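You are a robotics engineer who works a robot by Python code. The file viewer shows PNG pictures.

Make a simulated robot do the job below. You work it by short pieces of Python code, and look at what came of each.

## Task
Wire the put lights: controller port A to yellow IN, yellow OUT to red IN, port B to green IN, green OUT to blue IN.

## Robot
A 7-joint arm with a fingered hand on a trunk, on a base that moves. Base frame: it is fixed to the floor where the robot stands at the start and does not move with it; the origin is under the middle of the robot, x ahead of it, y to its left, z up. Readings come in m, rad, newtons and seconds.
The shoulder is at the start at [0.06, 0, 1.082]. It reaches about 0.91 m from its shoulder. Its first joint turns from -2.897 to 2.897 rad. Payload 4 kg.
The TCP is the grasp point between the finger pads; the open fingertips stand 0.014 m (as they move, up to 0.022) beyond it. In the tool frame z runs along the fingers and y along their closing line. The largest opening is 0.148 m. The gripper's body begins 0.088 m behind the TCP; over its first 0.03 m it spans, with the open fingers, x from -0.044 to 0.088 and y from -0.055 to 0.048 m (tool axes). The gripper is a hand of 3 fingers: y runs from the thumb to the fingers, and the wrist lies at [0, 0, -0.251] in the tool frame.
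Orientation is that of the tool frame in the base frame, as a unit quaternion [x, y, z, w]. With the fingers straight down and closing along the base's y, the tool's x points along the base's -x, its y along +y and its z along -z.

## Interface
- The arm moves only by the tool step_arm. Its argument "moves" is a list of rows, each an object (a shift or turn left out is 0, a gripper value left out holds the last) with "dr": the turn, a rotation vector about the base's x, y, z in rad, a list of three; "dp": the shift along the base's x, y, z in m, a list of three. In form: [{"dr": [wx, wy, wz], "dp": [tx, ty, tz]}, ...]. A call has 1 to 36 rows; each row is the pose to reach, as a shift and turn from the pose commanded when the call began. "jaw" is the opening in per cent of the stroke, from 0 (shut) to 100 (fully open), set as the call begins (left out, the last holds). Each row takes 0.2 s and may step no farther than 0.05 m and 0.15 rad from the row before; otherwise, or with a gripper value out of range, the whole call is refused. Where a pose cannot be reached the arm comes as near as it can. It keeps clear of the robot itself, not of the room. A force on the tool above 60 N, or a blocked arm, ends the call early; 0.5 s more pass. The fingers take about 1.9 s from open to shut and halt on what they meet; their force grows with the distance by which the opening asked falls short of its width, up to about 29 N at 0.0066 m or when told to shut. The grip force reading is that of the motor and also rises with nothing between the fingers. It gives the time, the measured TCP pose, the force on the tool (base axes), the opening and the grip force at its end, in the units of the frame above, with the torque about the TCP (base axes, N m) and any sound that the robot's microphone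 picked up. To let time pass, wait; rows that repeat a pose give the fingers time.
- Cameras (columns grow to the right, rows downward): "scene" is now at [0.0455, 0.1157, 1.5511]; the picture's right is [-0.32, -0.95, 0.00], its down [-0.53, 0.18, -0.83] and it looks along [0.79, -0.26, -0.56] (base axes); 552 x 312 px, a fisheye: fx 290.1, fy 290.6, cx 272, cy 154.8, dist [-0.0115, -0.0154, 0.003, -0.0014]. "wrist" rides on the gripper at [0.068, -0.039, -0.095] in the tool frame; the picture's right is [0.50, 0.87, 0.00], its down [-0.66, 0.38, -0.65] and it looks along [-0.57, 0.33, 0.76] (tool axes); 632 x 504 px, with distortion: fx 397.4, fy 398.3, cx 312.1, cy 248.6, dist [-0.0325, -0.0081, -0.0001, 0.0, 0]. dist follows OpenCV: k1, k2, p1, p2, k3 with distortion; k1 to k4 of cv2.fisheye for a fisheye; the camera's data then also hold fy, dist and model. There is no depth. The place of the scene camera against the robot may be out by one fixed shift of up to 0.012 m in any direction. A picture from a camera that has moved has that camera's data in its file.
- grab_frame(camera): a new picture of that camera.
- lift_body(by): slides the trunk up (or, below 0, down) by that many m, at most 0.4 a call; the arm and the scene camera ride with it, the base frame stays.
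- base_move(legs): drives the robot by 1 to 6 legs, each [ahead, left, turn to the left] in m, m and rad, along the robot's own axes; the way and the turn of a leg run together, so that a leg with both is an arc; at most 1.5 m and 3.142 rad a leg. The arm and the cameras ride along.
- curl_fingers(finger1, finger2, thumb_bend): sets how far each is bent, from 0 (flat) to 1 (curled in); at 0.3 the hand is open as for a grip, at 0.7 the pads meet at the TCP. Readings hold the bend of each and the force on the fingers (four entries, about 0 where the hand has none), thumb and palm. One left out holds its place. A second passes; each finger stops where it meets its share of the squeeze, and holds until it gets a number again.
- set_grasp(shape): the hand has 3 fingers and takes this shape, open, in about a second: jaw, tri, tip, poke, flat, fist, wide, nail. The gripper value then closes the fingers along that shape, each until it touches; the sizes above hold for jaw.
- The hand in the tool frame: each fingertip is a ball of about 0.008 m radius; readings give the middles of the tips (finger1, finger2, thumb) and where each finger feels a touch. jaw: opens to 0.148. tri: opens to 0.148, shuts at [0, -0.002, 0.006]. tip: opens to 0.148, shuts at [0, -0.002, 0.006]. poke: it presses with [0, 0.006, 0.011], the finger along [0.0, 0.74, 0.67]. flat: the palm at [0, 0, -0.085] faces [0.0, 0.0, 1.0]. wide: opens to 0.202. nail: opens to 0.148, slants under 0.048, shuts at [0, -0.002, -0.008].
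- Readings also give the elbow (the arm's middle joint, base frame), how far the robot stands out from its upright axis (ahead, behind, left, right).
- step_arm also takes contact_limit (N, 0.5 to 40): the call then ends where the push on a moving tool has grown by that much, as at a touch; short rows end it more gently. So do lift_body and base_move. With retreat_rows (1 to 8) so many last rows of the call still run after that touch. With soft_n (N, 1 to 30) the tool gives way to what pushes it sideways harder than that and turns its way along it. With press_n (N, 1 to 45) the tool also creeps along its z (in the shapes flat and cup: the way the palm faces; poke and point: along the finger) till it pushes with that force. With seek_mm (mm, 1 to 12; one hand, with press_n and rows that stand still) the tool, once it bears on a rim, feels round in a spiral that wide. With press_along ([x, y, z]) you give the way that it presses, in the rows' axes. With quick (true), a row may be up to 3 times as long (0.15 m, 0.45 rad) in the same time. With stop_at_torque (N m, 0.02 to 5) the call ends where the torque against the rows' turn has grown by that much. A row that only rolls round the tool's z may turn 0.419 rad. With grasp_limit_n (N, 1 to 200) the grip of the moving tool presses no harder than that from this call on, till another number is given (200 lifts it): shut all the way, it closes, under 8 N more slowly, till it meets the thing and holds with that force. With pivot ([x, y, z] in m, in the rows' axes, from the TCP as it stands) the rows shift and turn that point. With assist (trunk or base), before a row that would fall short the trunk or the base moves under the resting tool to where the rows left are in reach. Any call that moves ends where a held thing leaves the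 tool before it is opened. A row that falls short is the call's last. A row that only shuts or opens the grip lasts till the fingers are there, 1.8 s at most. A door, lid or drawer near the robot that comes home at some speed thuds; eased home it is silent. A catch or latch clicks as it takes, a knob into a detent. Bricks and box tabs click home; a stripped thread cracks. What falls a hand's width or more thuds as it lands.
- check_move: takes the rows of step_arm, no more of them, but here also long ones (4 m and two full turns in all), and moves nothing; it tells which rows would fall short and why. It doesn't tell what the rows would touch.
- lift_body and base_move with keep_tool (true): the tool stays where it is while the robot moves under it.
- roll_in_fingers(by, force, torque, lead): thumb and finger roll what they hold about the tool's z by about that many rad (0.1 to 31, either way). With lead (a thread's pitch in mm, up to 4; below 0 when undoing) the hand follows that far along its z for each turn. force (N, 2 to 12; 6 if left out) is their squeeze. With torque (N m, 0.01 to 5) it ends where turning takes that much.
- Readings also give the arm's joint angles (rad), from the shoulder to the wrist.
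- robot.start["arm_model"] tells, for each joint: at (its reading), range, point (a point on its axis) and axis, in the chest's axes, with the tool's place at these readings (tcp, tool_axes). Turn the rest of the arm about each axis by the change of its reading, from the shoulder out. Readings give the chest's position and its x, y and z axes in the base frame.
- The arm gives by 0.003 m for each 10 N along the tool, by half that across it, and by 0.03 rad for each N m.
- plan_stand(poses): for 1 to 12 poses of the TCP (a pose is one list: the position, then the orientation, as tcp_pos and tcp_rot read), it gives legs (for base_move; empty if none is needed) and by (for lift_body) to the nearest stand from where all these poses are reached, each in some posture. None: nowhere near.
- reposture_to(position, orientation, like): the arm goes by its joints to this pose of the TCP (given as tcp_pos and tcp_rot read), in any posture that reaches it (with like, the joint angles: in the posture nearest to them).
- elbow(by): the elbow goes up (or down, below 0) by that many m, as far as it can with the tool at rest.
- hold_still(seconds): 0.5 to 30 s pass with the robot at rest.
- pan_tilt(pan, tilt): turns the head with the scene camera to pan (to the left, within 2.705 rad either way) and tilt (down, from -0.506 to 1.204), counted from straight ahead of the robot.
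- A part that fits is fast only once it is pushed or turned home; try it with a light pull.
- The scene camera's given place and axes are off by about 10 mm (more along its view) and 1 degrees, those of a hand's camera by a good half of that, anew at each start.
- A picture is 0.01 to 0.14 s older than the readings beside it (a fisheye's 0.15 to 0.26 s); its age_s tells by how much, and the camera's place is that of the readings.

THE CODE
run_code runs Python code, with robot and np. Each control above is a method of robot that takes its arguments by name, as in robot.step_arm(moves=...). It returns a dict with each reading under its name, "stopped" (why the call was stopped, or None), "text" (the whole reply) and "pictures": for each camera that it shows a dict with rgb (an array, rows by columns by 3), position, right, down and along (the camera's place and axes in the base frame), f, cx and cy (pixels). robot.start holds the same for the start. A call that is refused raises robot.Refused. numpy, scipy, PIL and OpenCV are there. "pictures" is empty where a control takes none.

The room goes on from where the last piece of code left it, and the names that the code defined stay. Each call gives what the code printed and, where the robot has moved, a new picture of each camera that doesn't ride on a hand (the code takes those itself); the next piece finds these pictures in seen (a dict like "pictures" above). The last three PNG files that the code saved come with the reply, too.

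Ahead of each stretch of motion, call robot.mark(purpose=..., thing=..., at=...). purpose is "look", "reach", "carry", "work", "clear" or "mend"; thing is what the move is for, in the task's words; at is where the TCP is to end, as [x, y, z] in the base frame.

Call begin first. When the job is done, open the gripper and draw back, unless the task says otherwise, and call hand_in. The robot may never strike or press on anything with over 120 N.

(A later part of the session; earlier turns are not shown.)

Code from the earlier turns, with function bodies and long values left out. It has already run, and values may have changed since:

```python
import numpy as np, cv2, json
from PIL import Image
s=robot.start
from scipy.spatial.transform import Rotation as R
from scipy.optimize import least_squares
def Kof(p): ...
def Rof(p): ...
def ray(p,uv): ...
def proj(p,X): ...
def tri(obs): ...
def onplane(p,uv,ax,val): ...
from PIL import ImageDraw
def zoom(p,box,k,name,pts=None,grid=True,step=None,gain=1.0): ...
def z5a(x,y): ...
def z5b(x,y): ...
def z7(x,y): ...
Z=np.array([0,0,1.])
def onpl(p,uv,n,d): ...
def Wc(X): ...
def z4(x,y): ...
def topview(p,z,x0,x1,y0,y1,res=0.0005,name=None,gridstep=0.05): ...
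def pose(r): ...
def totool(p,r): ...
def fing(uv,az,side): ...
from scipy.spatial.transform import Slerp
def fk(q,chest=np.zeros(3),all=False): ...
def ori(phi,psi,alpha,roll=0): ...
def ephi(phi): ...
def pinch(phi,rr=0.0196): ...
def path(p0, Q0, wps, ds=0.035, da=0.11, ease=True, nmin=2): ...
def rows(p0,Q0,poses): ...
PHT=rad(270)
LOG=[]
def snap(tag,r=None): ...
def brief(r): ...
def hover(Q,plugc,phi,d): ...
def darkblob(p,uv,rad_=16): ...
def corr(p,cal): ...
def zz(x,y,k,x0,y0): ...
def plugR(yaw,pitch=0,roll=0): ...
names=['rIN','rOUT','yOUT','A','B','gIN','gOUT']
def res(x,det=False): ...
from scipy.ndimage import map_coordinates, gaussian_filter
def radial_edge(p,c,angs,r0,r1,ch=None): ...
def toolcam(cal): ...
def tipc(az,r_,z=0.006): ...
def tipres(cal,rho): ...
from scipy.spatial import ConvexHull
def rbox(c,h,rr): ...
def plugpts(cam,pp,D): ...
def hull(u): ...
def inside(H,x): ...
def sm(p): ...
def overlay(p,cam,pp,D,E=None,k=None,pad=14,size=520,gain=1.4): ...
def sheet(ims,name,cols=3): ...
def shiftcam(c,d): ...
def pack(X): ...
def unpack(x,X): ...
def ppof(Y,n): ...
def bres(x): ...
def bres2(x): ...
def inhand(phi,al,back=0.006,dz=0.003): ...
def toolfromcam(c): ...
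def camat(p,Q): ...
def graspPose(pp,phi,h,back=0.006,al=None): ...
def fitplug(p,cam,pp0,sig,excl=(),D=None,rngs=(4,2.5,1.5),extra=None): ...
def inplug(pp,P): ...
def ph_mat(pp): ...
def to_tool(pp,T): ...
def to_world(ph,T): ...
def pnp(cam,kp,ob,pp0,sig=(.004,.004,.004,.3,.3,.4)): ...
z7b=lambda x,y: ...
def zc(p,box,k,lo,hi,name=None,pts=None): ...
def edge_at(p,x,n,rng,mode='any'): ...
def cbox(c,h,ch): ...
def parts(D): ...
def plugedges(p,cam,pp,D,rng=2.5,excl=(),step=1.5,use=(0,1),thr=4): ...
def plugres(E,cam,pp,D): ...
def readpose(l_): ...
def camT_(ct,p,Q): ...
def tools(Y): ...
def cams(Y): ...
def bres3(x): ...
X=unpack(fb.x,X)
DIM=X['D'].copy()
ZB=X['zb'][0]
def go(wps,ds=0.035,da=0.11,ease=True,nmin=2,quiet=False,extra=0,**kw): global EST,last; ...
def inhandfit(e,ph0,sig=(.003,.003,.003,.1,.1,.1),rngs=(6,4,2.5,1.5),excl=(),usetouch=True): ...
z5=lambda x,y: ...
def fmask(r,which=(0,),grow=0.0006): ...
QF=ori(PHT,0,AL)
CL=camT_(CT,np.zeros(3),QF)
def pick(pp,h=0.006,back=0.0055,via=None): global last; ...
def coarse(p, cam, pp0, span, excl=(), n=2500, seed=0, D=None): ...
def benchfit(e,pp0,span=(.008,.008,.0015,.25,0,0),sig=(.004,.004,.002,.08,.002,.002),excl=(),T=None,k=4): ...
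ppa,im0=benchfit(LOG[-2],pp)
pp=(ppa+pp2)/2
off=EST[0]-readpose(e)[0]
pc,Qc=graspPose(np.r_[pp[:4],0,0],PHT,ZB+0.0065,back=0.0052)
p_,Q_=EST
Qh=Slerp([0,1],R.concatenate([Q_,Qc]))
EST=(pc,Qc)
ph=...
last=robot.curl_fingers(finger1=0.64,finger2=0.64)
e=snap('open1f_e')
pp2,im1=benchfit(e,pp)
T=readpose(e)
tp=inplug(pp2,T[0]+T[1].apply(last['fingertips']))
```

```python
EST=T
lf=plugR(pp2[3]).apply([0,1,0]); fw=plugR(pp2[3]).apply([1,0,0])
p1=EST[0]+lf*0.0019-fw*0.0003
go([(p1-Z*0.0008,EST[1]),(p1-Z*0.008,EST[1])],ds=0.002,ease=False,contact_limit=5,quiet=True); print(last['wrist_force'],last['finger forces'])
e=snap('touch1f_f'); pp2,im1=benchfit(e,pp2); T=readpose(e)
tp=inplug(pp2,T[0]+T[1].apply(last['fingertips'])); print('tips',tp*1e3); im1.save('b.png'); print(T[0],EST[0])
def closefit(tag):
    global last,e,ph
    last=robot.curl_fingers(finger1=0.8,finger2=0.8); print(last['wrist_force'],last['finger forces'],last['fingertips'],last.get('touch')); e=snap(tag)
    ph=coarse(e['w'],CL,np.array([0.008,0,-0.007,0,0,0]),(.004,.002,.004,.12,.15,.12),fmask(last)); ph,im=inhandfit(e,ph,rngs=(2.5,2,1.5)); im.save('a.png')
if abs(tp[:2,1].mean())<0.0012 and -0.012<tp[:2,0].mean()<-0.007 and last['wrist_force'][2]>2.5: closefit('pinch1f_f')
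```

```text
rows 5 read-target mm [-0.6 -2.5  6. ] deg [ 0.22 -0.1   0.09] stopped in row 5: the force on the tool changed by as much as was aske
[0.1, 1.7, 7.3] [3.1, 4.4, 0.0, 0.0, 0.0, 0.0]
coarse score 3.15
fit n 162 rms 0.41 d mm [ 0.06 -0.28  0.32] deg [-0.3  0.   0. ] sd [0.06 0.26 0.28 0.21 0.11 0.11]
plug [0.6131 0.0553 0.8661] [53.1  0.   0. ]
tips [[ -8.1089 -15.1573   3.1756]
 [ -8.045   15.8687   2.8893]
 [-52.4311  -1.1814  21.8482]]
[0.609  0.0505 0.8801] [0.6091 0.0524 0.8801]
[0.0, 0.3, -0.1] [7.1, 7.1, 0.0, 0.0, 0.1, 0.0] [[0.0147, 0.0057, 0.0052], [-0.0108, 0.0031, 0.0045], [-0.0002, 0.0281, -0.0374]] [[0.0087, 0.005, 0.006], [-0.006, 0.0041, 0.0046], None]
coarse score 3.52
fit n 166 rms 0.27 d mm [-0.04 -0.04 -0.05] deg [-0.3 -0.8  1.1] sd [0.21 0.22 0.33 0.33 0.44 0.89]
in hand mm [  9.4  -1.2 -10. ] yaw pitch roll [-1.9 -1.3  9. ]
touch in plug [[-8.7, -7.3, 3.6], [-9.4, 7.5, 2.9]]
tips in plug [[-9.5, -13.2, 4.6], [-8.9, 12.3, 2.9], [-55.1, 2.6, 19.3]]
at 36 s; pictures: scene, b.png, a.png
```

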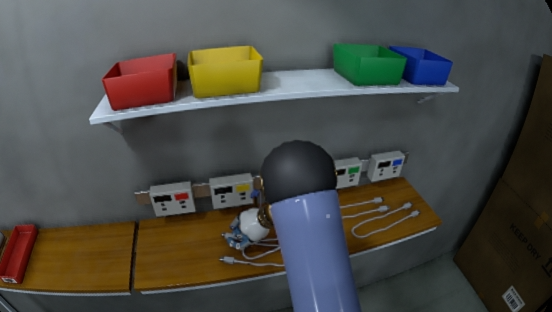

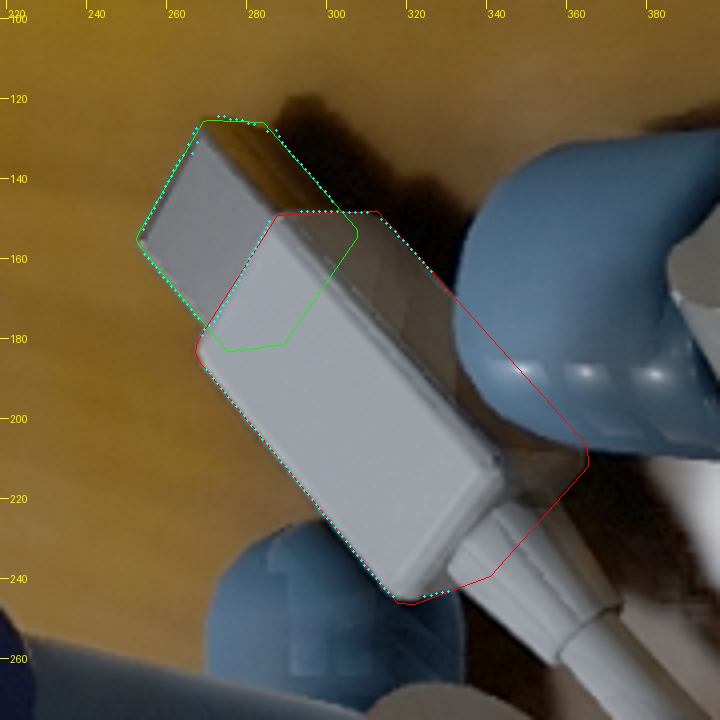

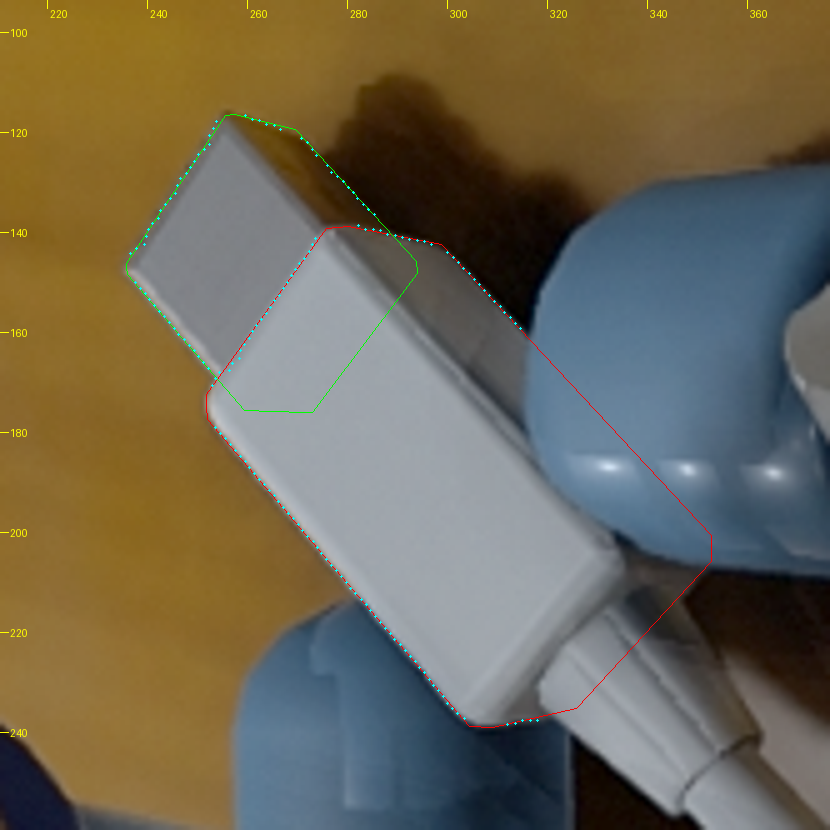

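```python
TH,DN,ZS=X['wall']; nW=np.array([np.cos(TH),-np.sin(TH),0]); lW=np.array([np.sin(TH),np.cos(TH),0]); RW=R.from_rotvec([0,0,-TH])
LS=dict(zip(names,X['ls'])); LS['yIN']=LS['yOUT']+0.0601; LS['bIN']=LS['gIN']-0.1804; LS['bOUT']=LS['gOUT']-0.1804
def sock(nm): return nW*DN+lW*LS[nm]+Z*ZS
NT=DIM[0]/2+DIM[3]
def toolfor(ph,tip,Rp):
    # tool pose that puts the held plug's nose tip at 'tip' with orientation Rp
    QL=Rp*plugR(*ph[3:6]).inv(); c=tip-Rp.apply([NT,0,0])
    return c-QL.apply(ph[:3]),QL*QF
EST=readpose(e)
pt,Qt=toolfor(ph,sock('A')-nW*0.025,RW); print(pt)
Qh=Slerp([0,1],R.concatenate([EST[1],Qt]))
wps=[(EST[0]+[0,-0.006,0.035],Qh(0.05)),(np.array([0.612,-0.04,0.952]),Qh(0.5)),(pt-nW*0.008+lW*0.012,Qh(0.95)),(pt,Qt)]
print(robot.check_move(moves=rows(*EST,path(*EST,wps+[(pt+nW*0.04,Qt)],ds=0.02,da=0.09)))['text'])
robot.mark(purpose='carry',thing='cable plug to controller port A',at=[float(v) for v in pt])
go(wps,ds=0.02,da=0.09)
e=snap('preA'); zoom(e['w'],(0,0,632,504),2,'b.png',step=50,gain=1.3,pts=proj(camat(*readpose(e)),sock('A')))
ph1=coarse(e['w'],CL,ph,(.003,.002,.003,.12,.2,.12),fmask(last)); ph1,im=inhandfit(e,ph1,rngs=(2.5,2,1.5)); im.save('a.png')
```

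```text
[ 0.6255 -0.1175  0.952 ]
every row is in reach
fingertips at the last pose, as now bent (base frame): [[0.664, -0.136, 0.946], [0.666, -0.11, 0.944], [0.618, -0.117, 0.962]]
stopped None
clock 39.6
tcp_pos [0.625, -0.1151, 0.9518]
tcp_rot [0.67, -0.65, 0.303, -0.192]
wrist_force [0.0, 0.4, -0.1]
wrist_torque [-0.03, -0.01, 0.06]
finger_gap 0.0368
finger_force 6.9
bend [0.66, 0.69, 1.0]
finger forces [7.3, 7.1, 0.0, 0.0, 0.0, 0.0]
fingertips [[0.0155, 0.0063, 0.0062], [-0.0108, 0.0031, 0.0045], [0.0001, 0.0285, -0.0395]]
joint angles [-0.169, 0.489, -0.443, 2.023, 2.002, 0.182, 1.016]
elbow [0.249, 0.0154, 1.3638]
chest position [0.0003, 0.0005, 1.0815]
* touch [[0.0088, 0.0061, 0.0065], [-0.0061, 0.0043, 0.0045], None]
* joints allow a turn about the tool's z of [2.967, -5.061]
rows 16 read-target mm [-0.5  2.4 -0.2] deg [-0.07  0.11 -0.07] 
coarse score 3.7
fit n 175 rms 0.27 d mm [-0.82 -0.65  0.73] deg [-0.3 -1.2  3.3] sd [0.21 0.21 0.32 0.35 0.49 0.88]
in hand mm [ 9.4 -1.4 -9.7] yaw pitch roll [-4.1 -7.  10.8]
touch in plug [[-8.7, -7.5, 3.3], [-9.5, 7.6, 3.3]]
tips in plug [[-8.6, -14.1, 4.6], [-8.8, 12.4, 3.1], [-54.4, 2.2, 26.0]]
at 40 s; pictures: scene, b.png, a.png
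```

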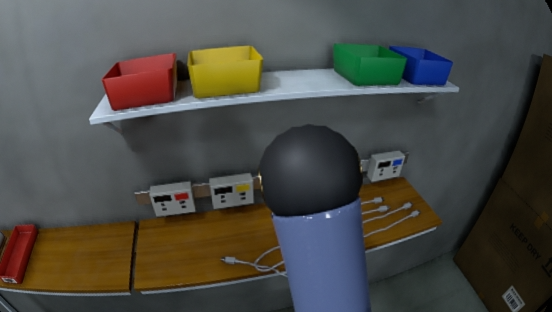

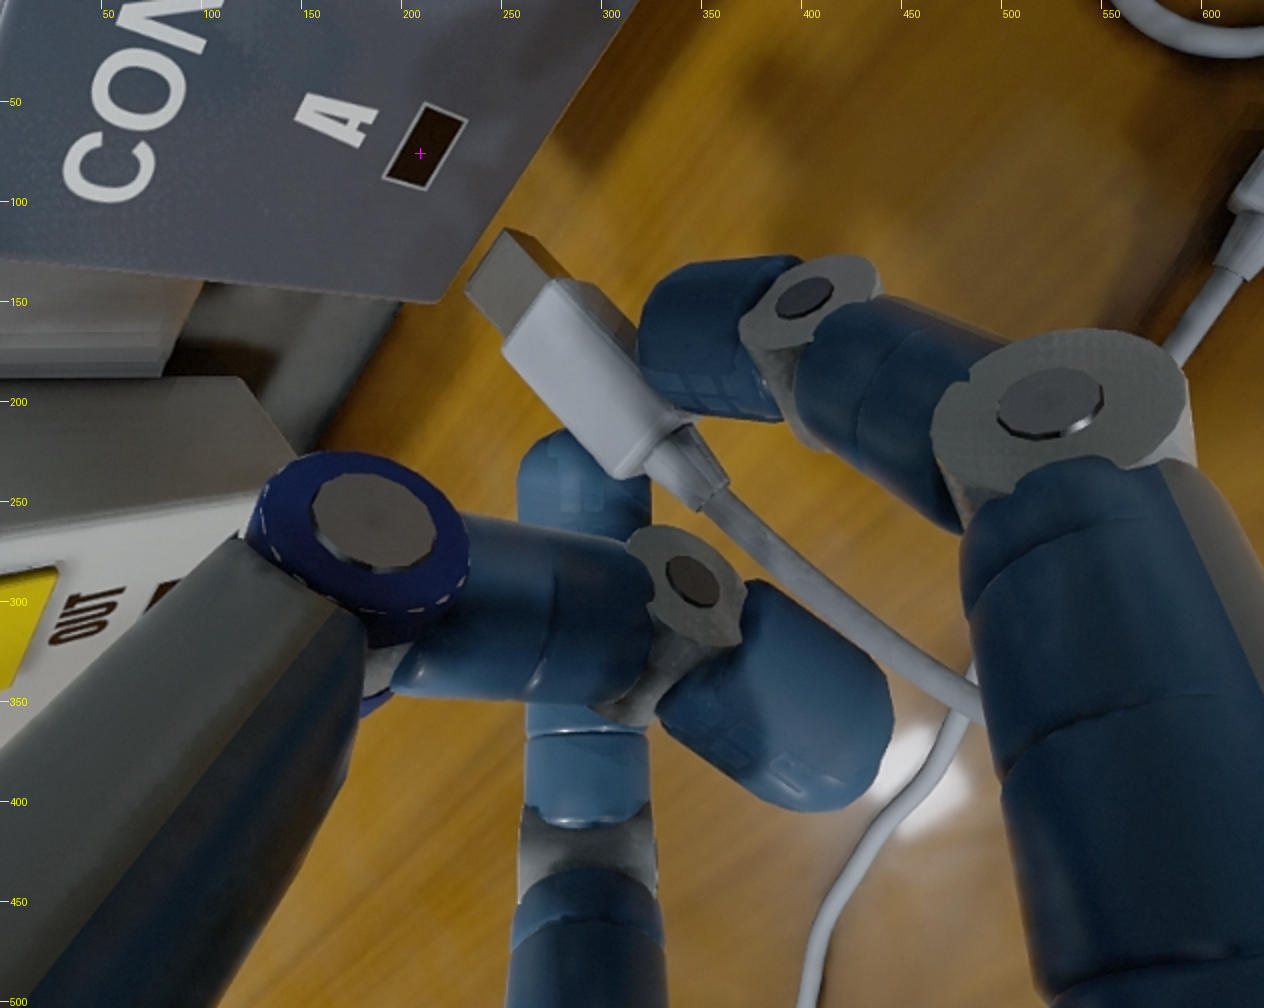

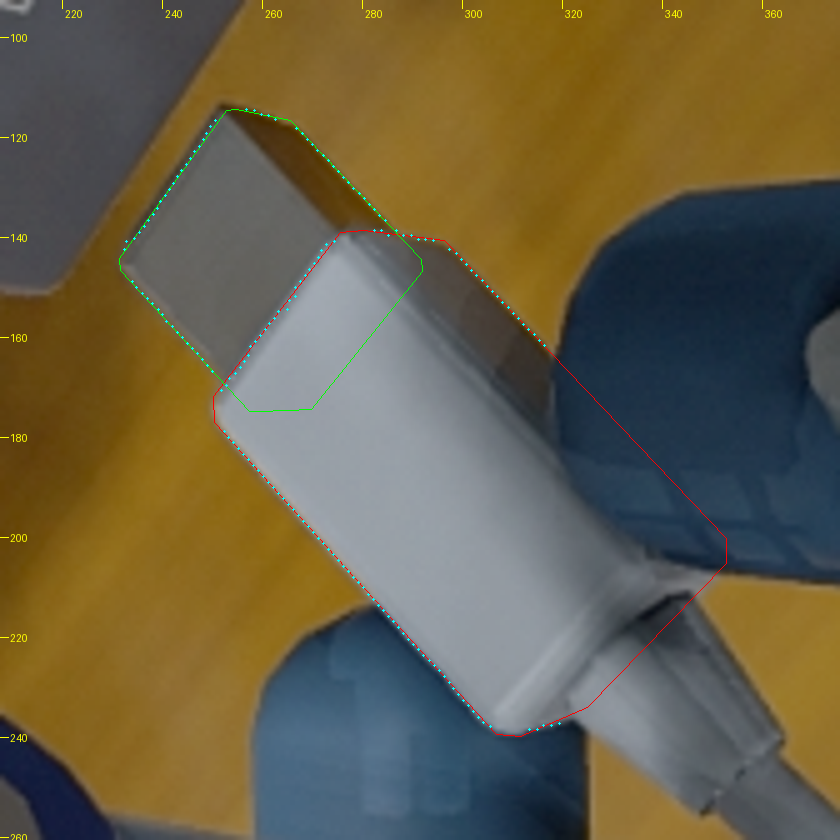

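```python
SZ=np.array([0.013,0.009])
def sockquad(c,sz=None): 
    sz=SZ if sz is None else sz
    return np.array([c+a*lW*sz[0]/2+b*Z*sz[1]/2 for a,b in((1,1),(1,-1),(-1,-1),(-1,1))])
def sockfit(e,cam,c0,excl=(),sig=0.0012,rngs=(6,3,1.5),show=True):
    p=e['w']; c=c0.copy(); g=gaussian_filter(p['rgb'].astype(float).mean(2),0.6)
    for rg in rngs:
        u=proj(cam,sockquad(c)); E=[]
        for i in range(4):
            A,B=u[i],u[(i+1)%4]; ln=np.linalg.norm(B-A); n=np.array([(B-A)[1],-(B-A)[0]])/ln; n*=np.sign(n@(A-u.mean(0)))
            for s_ in np.arange(2.5,ln-2.5,1.0):
                x=A+(B-A)*s_/ln
                if any(inside(np.array(M,float),x)>-2 for M in excl): continue
                t=np.arange(-rg-1,rg+1.01,0.2); v=map_coordinates(g,[x[1]+t*n[1],x[0]+t*n[0]],order=1,mode='nearest'); gv=np.gradient(gaussian_filter(v,1.2,mode='nearest'))
                j=5+np.argmax(gv[5:-5]); den=gv[j-1]-2*gv[j]+gv[j+1]
                if gv[j]*5<4 or den>=0: continue
                o=0.5*(gv[j-1]-gv[j+1])/den
                if abs(o)<1: E.append((i,*(x+(t[j]+0.2*o)*n)))
        E=np.array(E)
        def rs(x):
            u=proj(cam,sockquad(x[:3],x[3:5])); i=E[:,0].astype(int); A=u[i];d=u[(i+1)%4]-A;q=E[:,1:3]-A
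            return np.r_[(q[:,0]*d[:,1]-q[:,1]*d[:,0])/np.linalg.norm(d,axis=1)/0.5,(x[:3]-c0)/sig,(x[3:5]-SZ)/0.0002]
        f=least_squares(rs,np.r_[c,SZ],loss='soft_l1',x_scale=0.001); c=f.x[:3]
    print('socket n',np.bincount(E[:,0].astype(int),minlength=4),'rms',np.round(np.std(f.fun[:-5])*0.5,2),'shift n,l,z mm',np.round(RW.inv().apply(c-c0)*1e3,2),'size',np.round(f.x[3:]*1e3,2))
    return c,E,f.x[3:5]
def plugmask(ph): U=plugpts(CL,ph,DIM); return [hull(U[0]),hull(U[1])]
def worldplug(ph,T):
    QL=T[1]*QF.inv(); Rp=QL*plugR(*ph[3:6]); c=T[0]+QL.apply(ph[:3]); return c+Rp.apply([NT,0,0]),Rp
def report(e,ph,c,T,Es=None,name='a.png',k=6):
    tip,Rp=worldplug(ph,T); print('tip-socket n,l,z mm',np.round(RW.inv().apply(tip-c)*1e3,2),'yaw pitch roll',np.round(np.degrees((RW.inv()*Rp).as_euler('ZYX')),1))
    cam=camat(*T); us=proj(cam,sockquad(c)); U=plugpts(CL,ph,DIM); a=np.r_[us,U[0],U[1]]; lo=(a.min(0)-12).astype(int); hi=(a.max(0)+12).astype(int); box=(*lo,*hi)
    im=zoom(e['w'],box,k,None,gain=1.5); d=ImageDraw.Draw(im); Tf=lambda u:((u[0]-box[0]+.5)*k,(u[1]-box[1]+.5)*k)
    for h,col in ((hull(U[0]),(255,0,0)),(hull(U[1]),(0,255,0)),(us,(255,255,0))): d.line([Tf(v) for v in np.r_[h,h[:1]]],fill=col)
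    if Es is not None:
        for v in Es[:,1:3]: X_,Y_=Tf(v); d.ellipse([X_-1,Y_-1,X_+1,Y_+1],fill=(0,255,255))
    im.save(name)
T=readpose(e); ph=ph1
cA,Es,sz=sockfit(e,camat(*T),sock('A')); report(e,ph,cA,T,Es)
```

```text
socket n [16 34 16 36] rms 0.11 shift n,l,z mm [ 0.1  -0.93 -0.46] size [13.    8.93]
tip-socket n,l,z mm [-25.53   2.57   3.22] yaw pitch roll [-1.3 -5.8  1.6]
at 40 s; pictures: a.png
```

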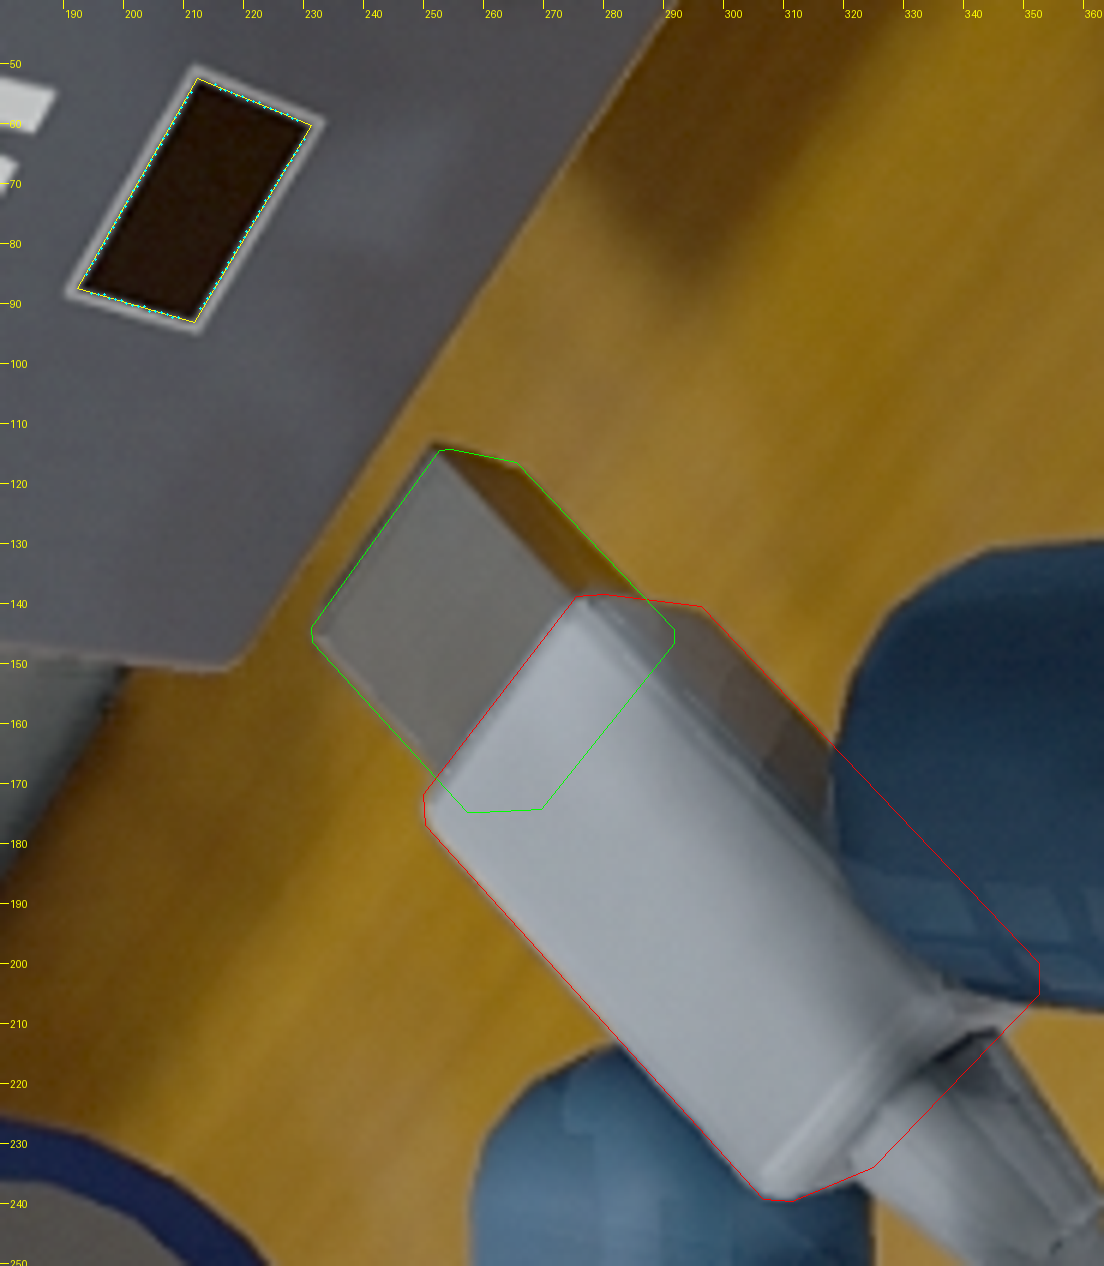

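```python
EST=T
pt,Qt=toolfor(ph,cA-nW*0.005,RW)
go([(pt,Qt)],ds=0.008,da=0.04)
def look(tag,c0,sig=0.0012,span=(.002,.0015,.002,.07,.12,.07)):
    global e,ph,cS,T
    e=snap(tag); T=readpose(e)
    ph1=coarse(e['w'],CL,ph,span,fmask(last)); ph,im=inhandfit(e,ph1,rngs=(2.5,2,1.5)); im.save('b.png')
    cS,Es,sz=sockfit(e,camat(*T),c0,excl=plugmask(ph),sig=sig); report(e,ph,cS,T,Es)
look('nearA',cA)
```

```text
stopped None
clock 40.9
tcp_pos [0.6472, -0.1217, 0.9524]
tcp_rot [0.693, -0.649, 0.273, -0.156]
wrist_force [0.0, 0.8, 0.6]
wrist_torque [-0.01, -0.05, 0.0]
finger_gap 0.0369
finger_force 7.2
bend [0.66, 0.69, 1.0]
finger forces [7.2, 7.3, 0.0, 0.1, 0.1, 0.1]
fingertips [[0.0141, 0.0067, 0.0058], [-0.0108, 0.0031, 0.0045], [0.0001, 0.0285, -0.0395]]
joint angles [-0.284, 0.593, -0.62, 1.852, 1.171, 0.298, 1.878]
elbow [0.2698, 0.0374, 1.3455]
chest position [0.0003, 0.0005, 1.0812]
* touch [[0.0091, 0.0063, 0.0065], [-0.0059, 0.0036, 0.0048], None]
* joints allow a turn about the tool's z of [1.222, -6.283]
rows 4 read-target mm [ 0.7 -2.2  0.3] deg [ 0.2  -0.14 -0.04] 
coarse score 3.55
fit n 172 rms 0.3 d mm [-0.55 -0.46  0.77] deg [-0.3 -0.2  2.9] sd [0.23 0.22 0.34 0.38 0.53 0.91]
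in hand mm [ 9.3 -1.5 -9.5] yaw pitch roll [-5.4 -9.  12. ]
touch in plug [[-8.6, -7.9, 3.6], [-8.7, 7.4, 3.5]]
tips in plug [[-8.8, -12.8, 4.9], [-8.9, 12.3, 3.1], [-53.3, 1.9, 27.9]]
socket n [11  0 12 37] rms 0.12 shift n,l,z mm [0.34 0.31 0.39] size [13.01  9.01]
tip-socket n,l,z mm [-4.13 -2.45  1.07] yaw pitch roll [-0.9 -2.4  1.3]
at 41 s; pictures: scene, b.png, a.png
```

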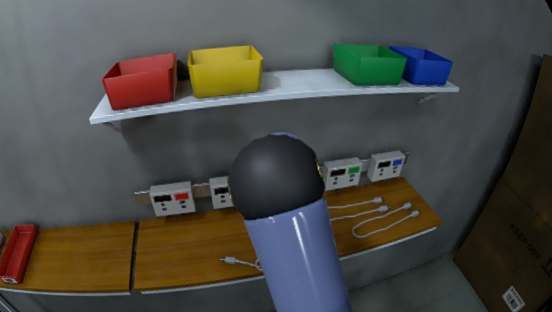

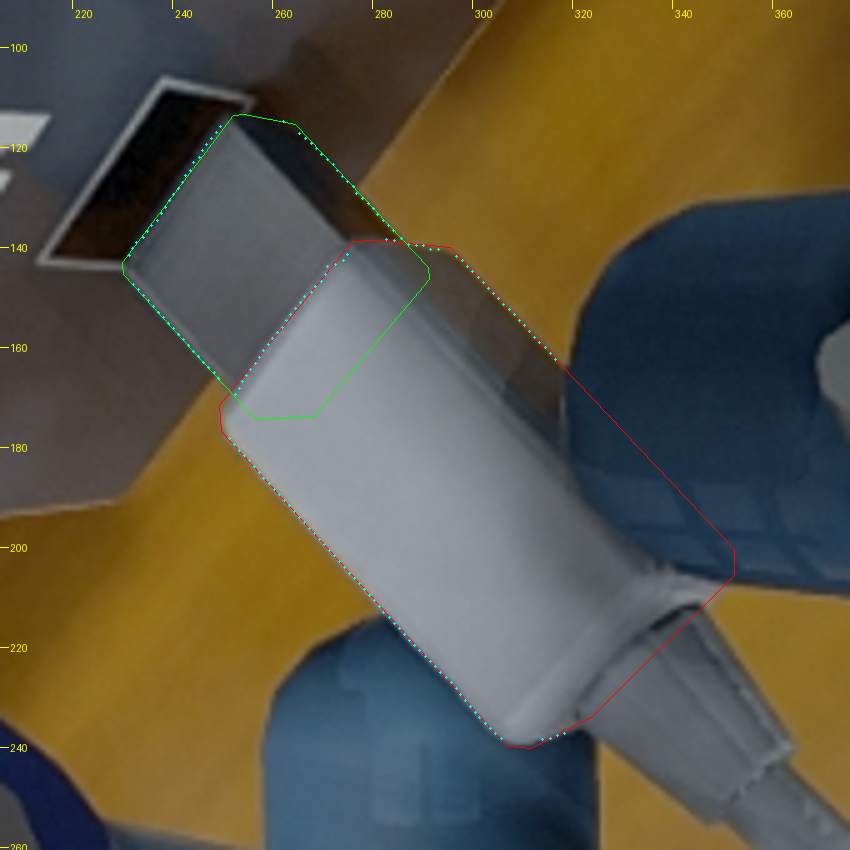

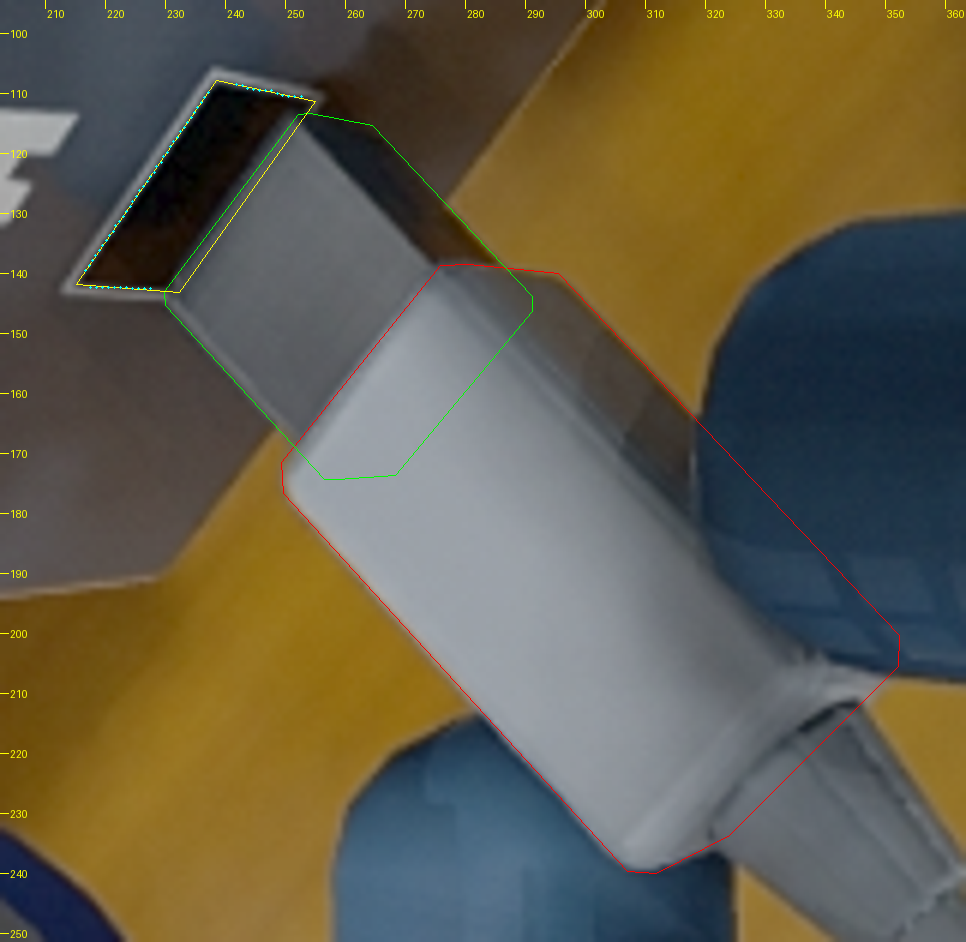

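```python
def offs(): 
    tip,Rp=worldplug(ph,T); return RW.inv().apply(tip-cS)
def shift(dw,n=2,**kw):
    global last
    d=RW.apply(dw); last=robot.step_arm(moves=[{'dp':[float(v) for v in d*(i+1)/n]} for i in range(n)],**kw)
    print('F n,l,z',np.round(RW.inv().apply(last['wrist_force']),1),'tq',np.round(RW.inv().apply(last['wrist_torque']),2),'fing',last['finger forces'][:2],last['stopped'],{k:v for k,v in last.items() if k not in s and k not in('touch','pictures','mean force') and not k.startswith(('joints allow','stopped'))})
o=offs(); shift(np.array([-0.0012,0,-0.0005])-o,contact_limit=2)
look('mouthA',cS)
```

```text
F n,l,z [-1.   0.9  0.2] tq [-0.05  0.03 -0.02] fing [7.2, 7.2] None {}
coarse score 3.32
fit n 177 rms 0.33 d mm [-0.54 -0.68  0.89] deg [0.7 0.6 4.1] sd [0.23 0.22 0.33 0.37 0.52 0.88]
in hand mm [ 9.4 -1.4 -9.6] yaw pitch roll [-5.8 -9.6 12.1]
touch in plug [[-8.5, -7.5, 4.5], [-9.1, 7.4, 3.2]]
tips in plug [[-8.8, -12.9, 5.1], [-9.0, 12.3, 3.2], [-53.1, 1.6, 28.6]]
socket n [ 7  1 13 38] rms 0.12 shift n,l,z mm [0.04 0.79 0.16] size [13.03  8.92]
tip-socket n,l,z mm [-1.86  0.05 -0.97] yaw pitch roll [-1.2 -3.2  1.4]
at 42 s; pictures: scene, b.png, a.png
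```

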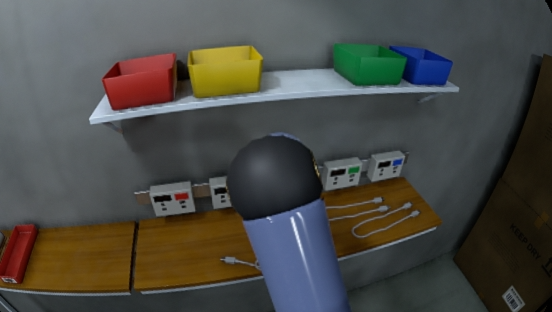

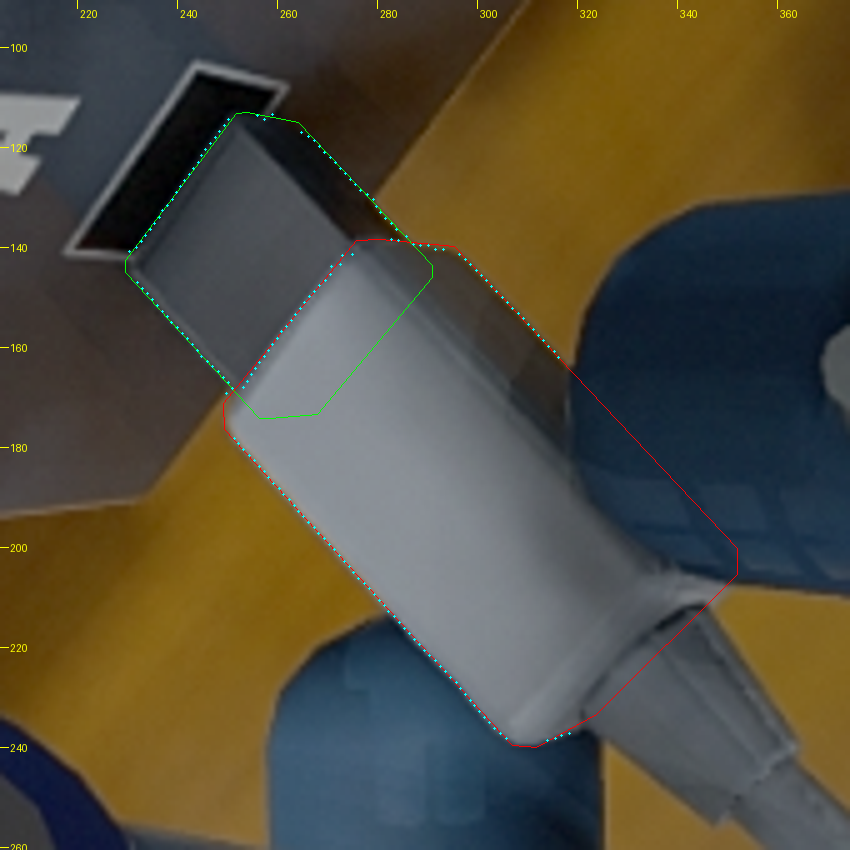

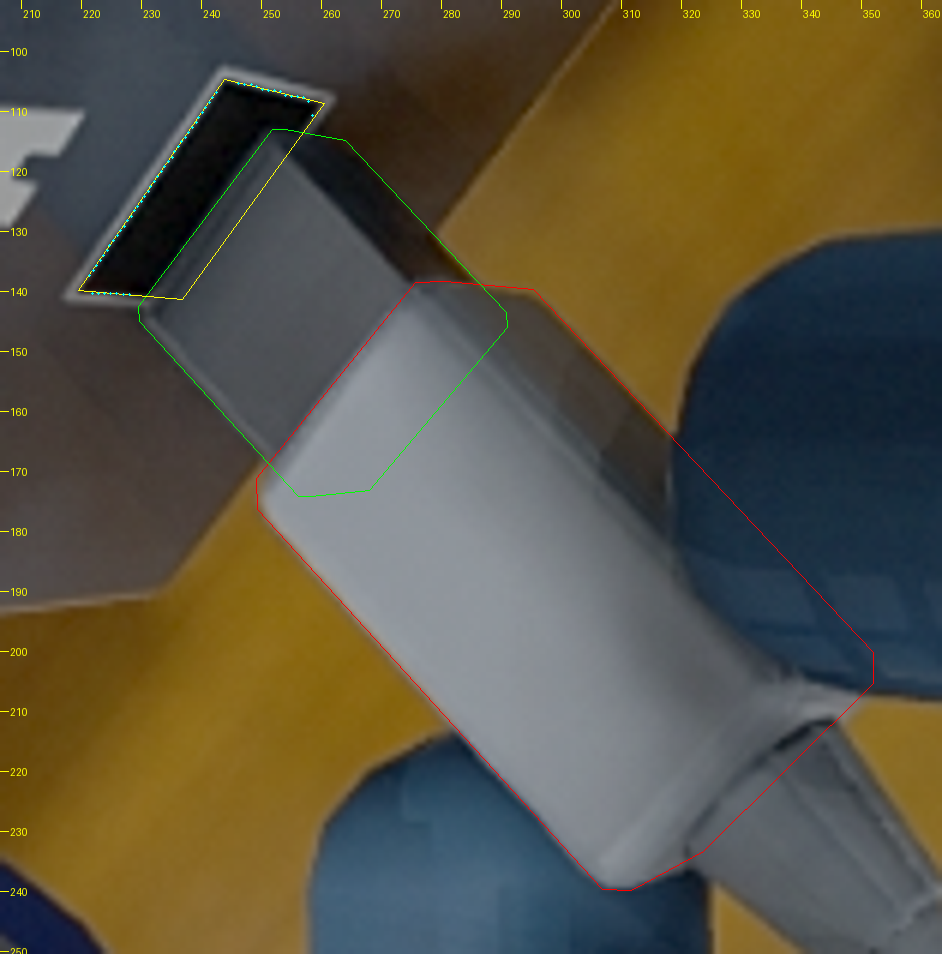

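```python
def push(dlist,**kw):
    global last
    last=robot.step_arm(moves=[{'dp':[float(v) for v in RW.apply(np.array(d)*1e-3)]} for d in dlist],**kw)
    print('F n,l,z',np.round(RW.inv().apply(last['wrist_force']),1),'tq',np.round(RW.inv().apply(last['wrist_torque']),2),'fing',last['finger forces'][:2],last['stopped'],{k:v for k,v in last.items() if k not in s and k not in('touch','pictures','mean force') and not k.startswith(('joints allow','stopped'))})
robot.mark(purpose='work',thing='cable plug into controller port A',at=[float(v) for v in T[0]+nW*0.013])
push([(0.7,0,0.9),(2,0,0.9),(3.5,0,0.9),(5,0,0.9),(6.5,0,0.9)],contact_limit=3)
look('inA1',cS)
```

```text
F n,l,z [-1.2  0.  -0.3] tq [ 0.02  0.02 -0.01] fing [7.6, 7.6] stopped in row 4: the force on the tool changed by as much as was asked; the commanded pose now lies on the row's line, as far along as the tool got {}
coarse score 3.43
fit n 176 rms 0.35 d mm [-0.18 -0.32  0.44] deg [0.1 0.4 2.1] sd [0.24 0.23 0.36 0.39 0.55 0.91]
in hand mm [  8.7  -1.3 -10.2] yaw pitch roll [-6.2 -8.6 12.5]
touch in plug [[-8.9, -7.9, 5.3], [-8.4, 6.9, 2.8]]
tips in plug [[-8.6, -12.8, 4.7], [-8.7, 12.5, 2.3], [-52.6, 1.2, 28.3]]
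socket n [ 7  0 12 38] rms 0.12 shift n,l,z mm [-0.24 -0.29 -0.29] size [12.99  9.  ]
tip-socket n,l,z mm [-1.94 -0.73 -0.82] yaw pitch roll [-1.8 -2.3  1.7]
at 43 s; pictures: scene, b.png, a.png
```

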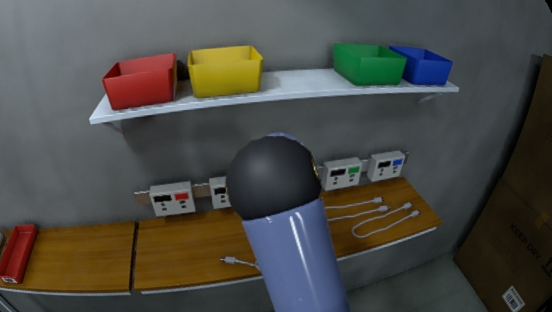

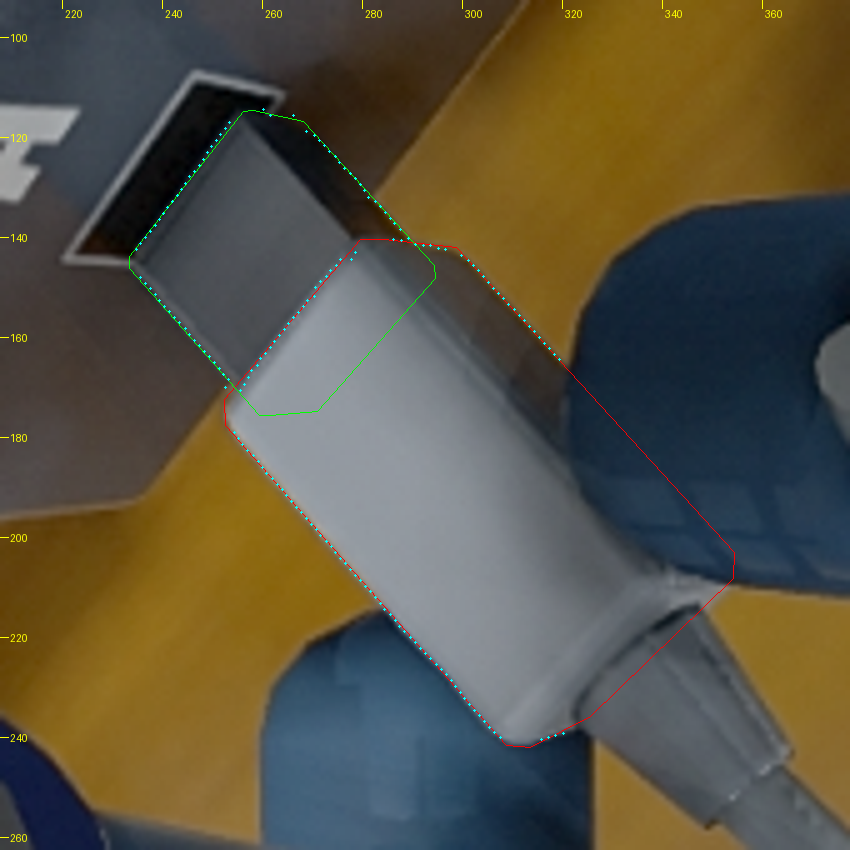

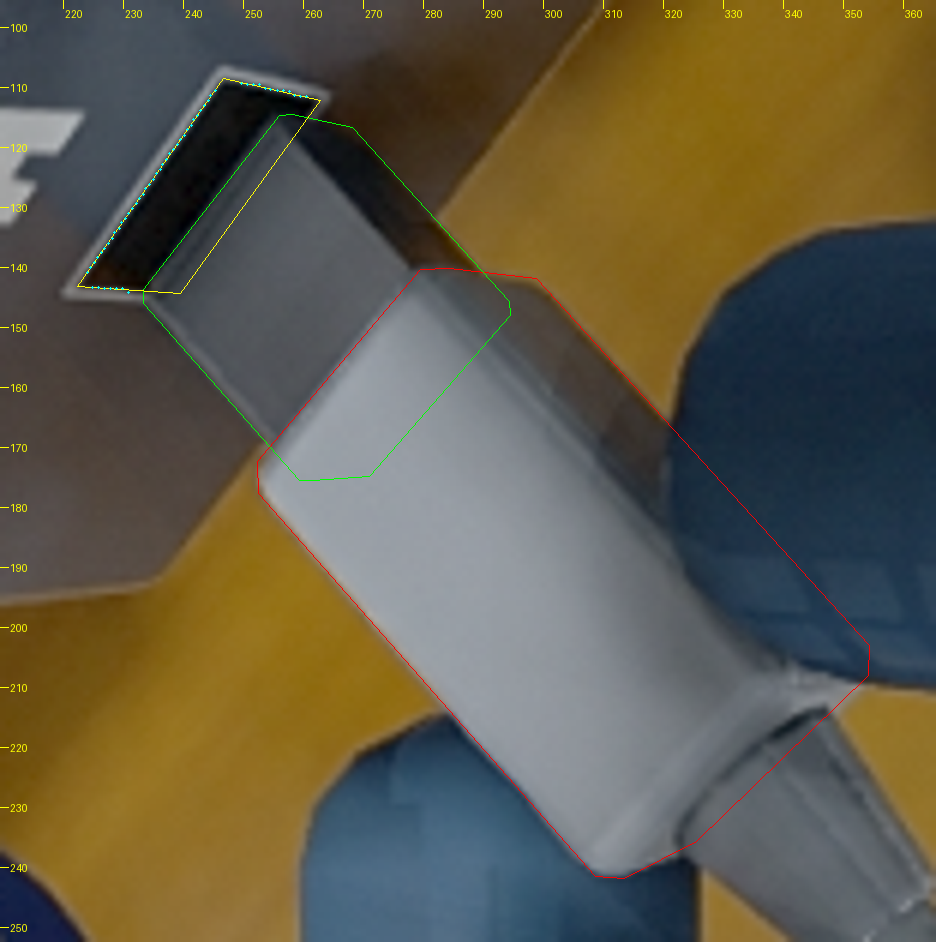

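```python
print(last['finger forces'],last.get('touch'))
def faceview(p,cam,l0,l1,z0,z1,res=0.0002,dn=0):
    ls=np.arange(l1,l0,-res); zs=np.arange(z1,z0,-res); Lg,Zg=np.meshgrid(ls,zs)
    P=nW*(DN+dn)+Lg.reshape(-1,1)*lW+Zg.reshape(-1,1)*Z
    u=proj(cam,P).astype(np.float32).reshape(*Lg.shape,2)
    return cv2.remap(p['rgb'],u[...,0],u[...,1],cv2.INTER_CUBIC)
CB=cams(X); tags={l['tag']:i for i,l in enumerate(LOG)}
ims=[Image.fromarray(faceview(LOG[2]['w'],CB[2],-0.12,0.06,0.905,1.015))]
for t in ('preA','nearA','inA1'):
    l_=LOG[tags[t]]; ims.append(Image.fromarray(faceview(l_['w'],camat(*readpose(l_)),-0.12,0.06,0.905,1.015)))
sheet(ims,'a.png',2)
d=ray(camat(*T),[245,128]); print('ray in wall frame',RW.inv().apply(d))
```

```text
[7.6, 7.6, 0.0, 0.0, 0.0, 0.0] [[0.0091, 0.0067, 0.0048], [-0.0058, 0.0046, 0.0056], None]
ray in wall frame [ 0.4549  0.3147 -0.8331]
at 43 s; pictures: a.png
```

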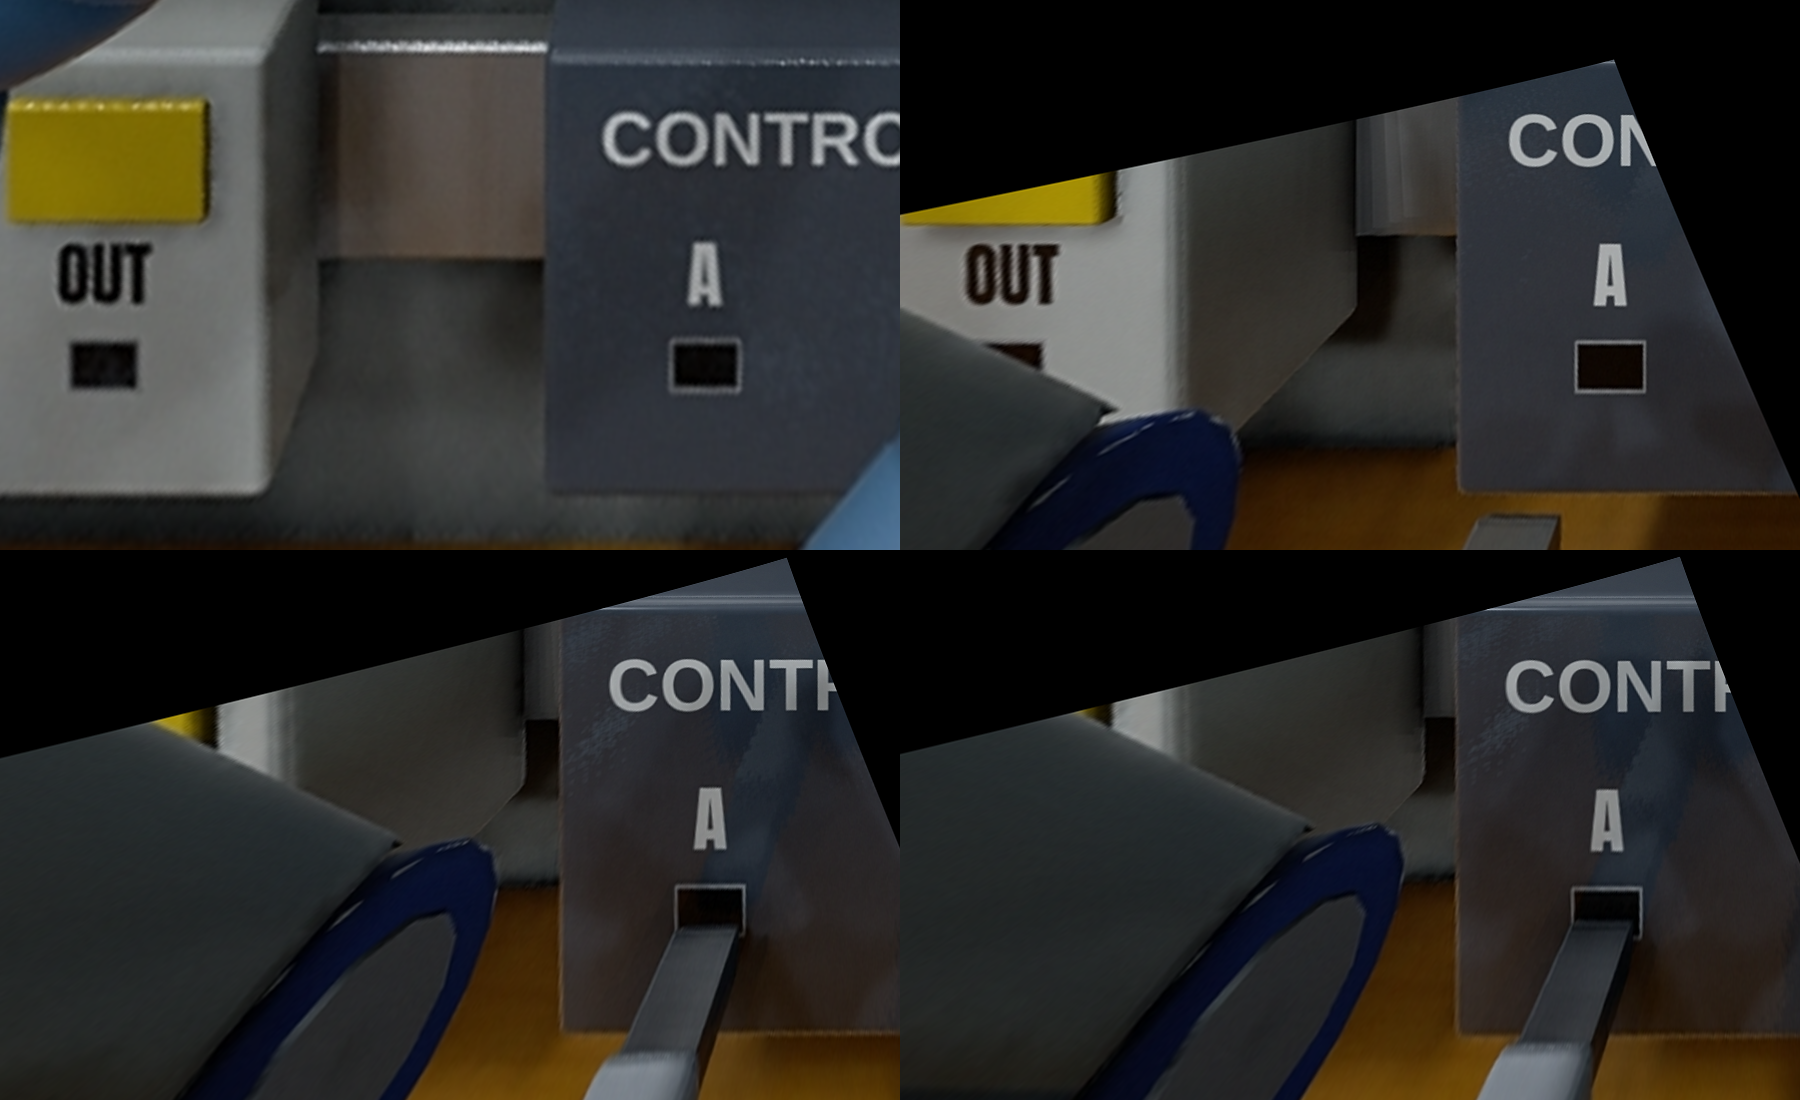

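```python
push([(-2,0,0.5),(-2.8,0,2.8)])
look('mouthA2',cS)
```

```text
F n,l,z [ 0.3  0.  -0.9] tq [-0.02 -0.05  0.01] fing [7.3, 7.4] None {}
coarse score 3.54
fit n 175 rms 0.35 d mm [-0.8  -0.67  1.07] deg [-0.6 -0.7  3.6] sd [0.23 0.23 0.35 0.39 0.54 0.92]
in hand mm [ 9.  -1.4 -9.9] yaw pitch roll [-5.3 -8.3 11.9]
touch in plug [[-9.1, -7.9, 3.5], [-9.1, 7.2, 2.7]]
tips in plug [[-8.9, -13.5, 4.3], [-8.9, 12.7, 2.0], [-53.2, 1.7, 27.6]]
socket n [ 8  6 12 37] rms 0.12 shift n,l,z mm [-0.23 -0.34 -0.75] size [13.    8.82]
tip-socket n,l,z mm [-4.44 -0.11  2.78] yaw pitch roll [-1.  -1.8  1.1]
at 44 s; pictures: scene, b.png, a.png
```

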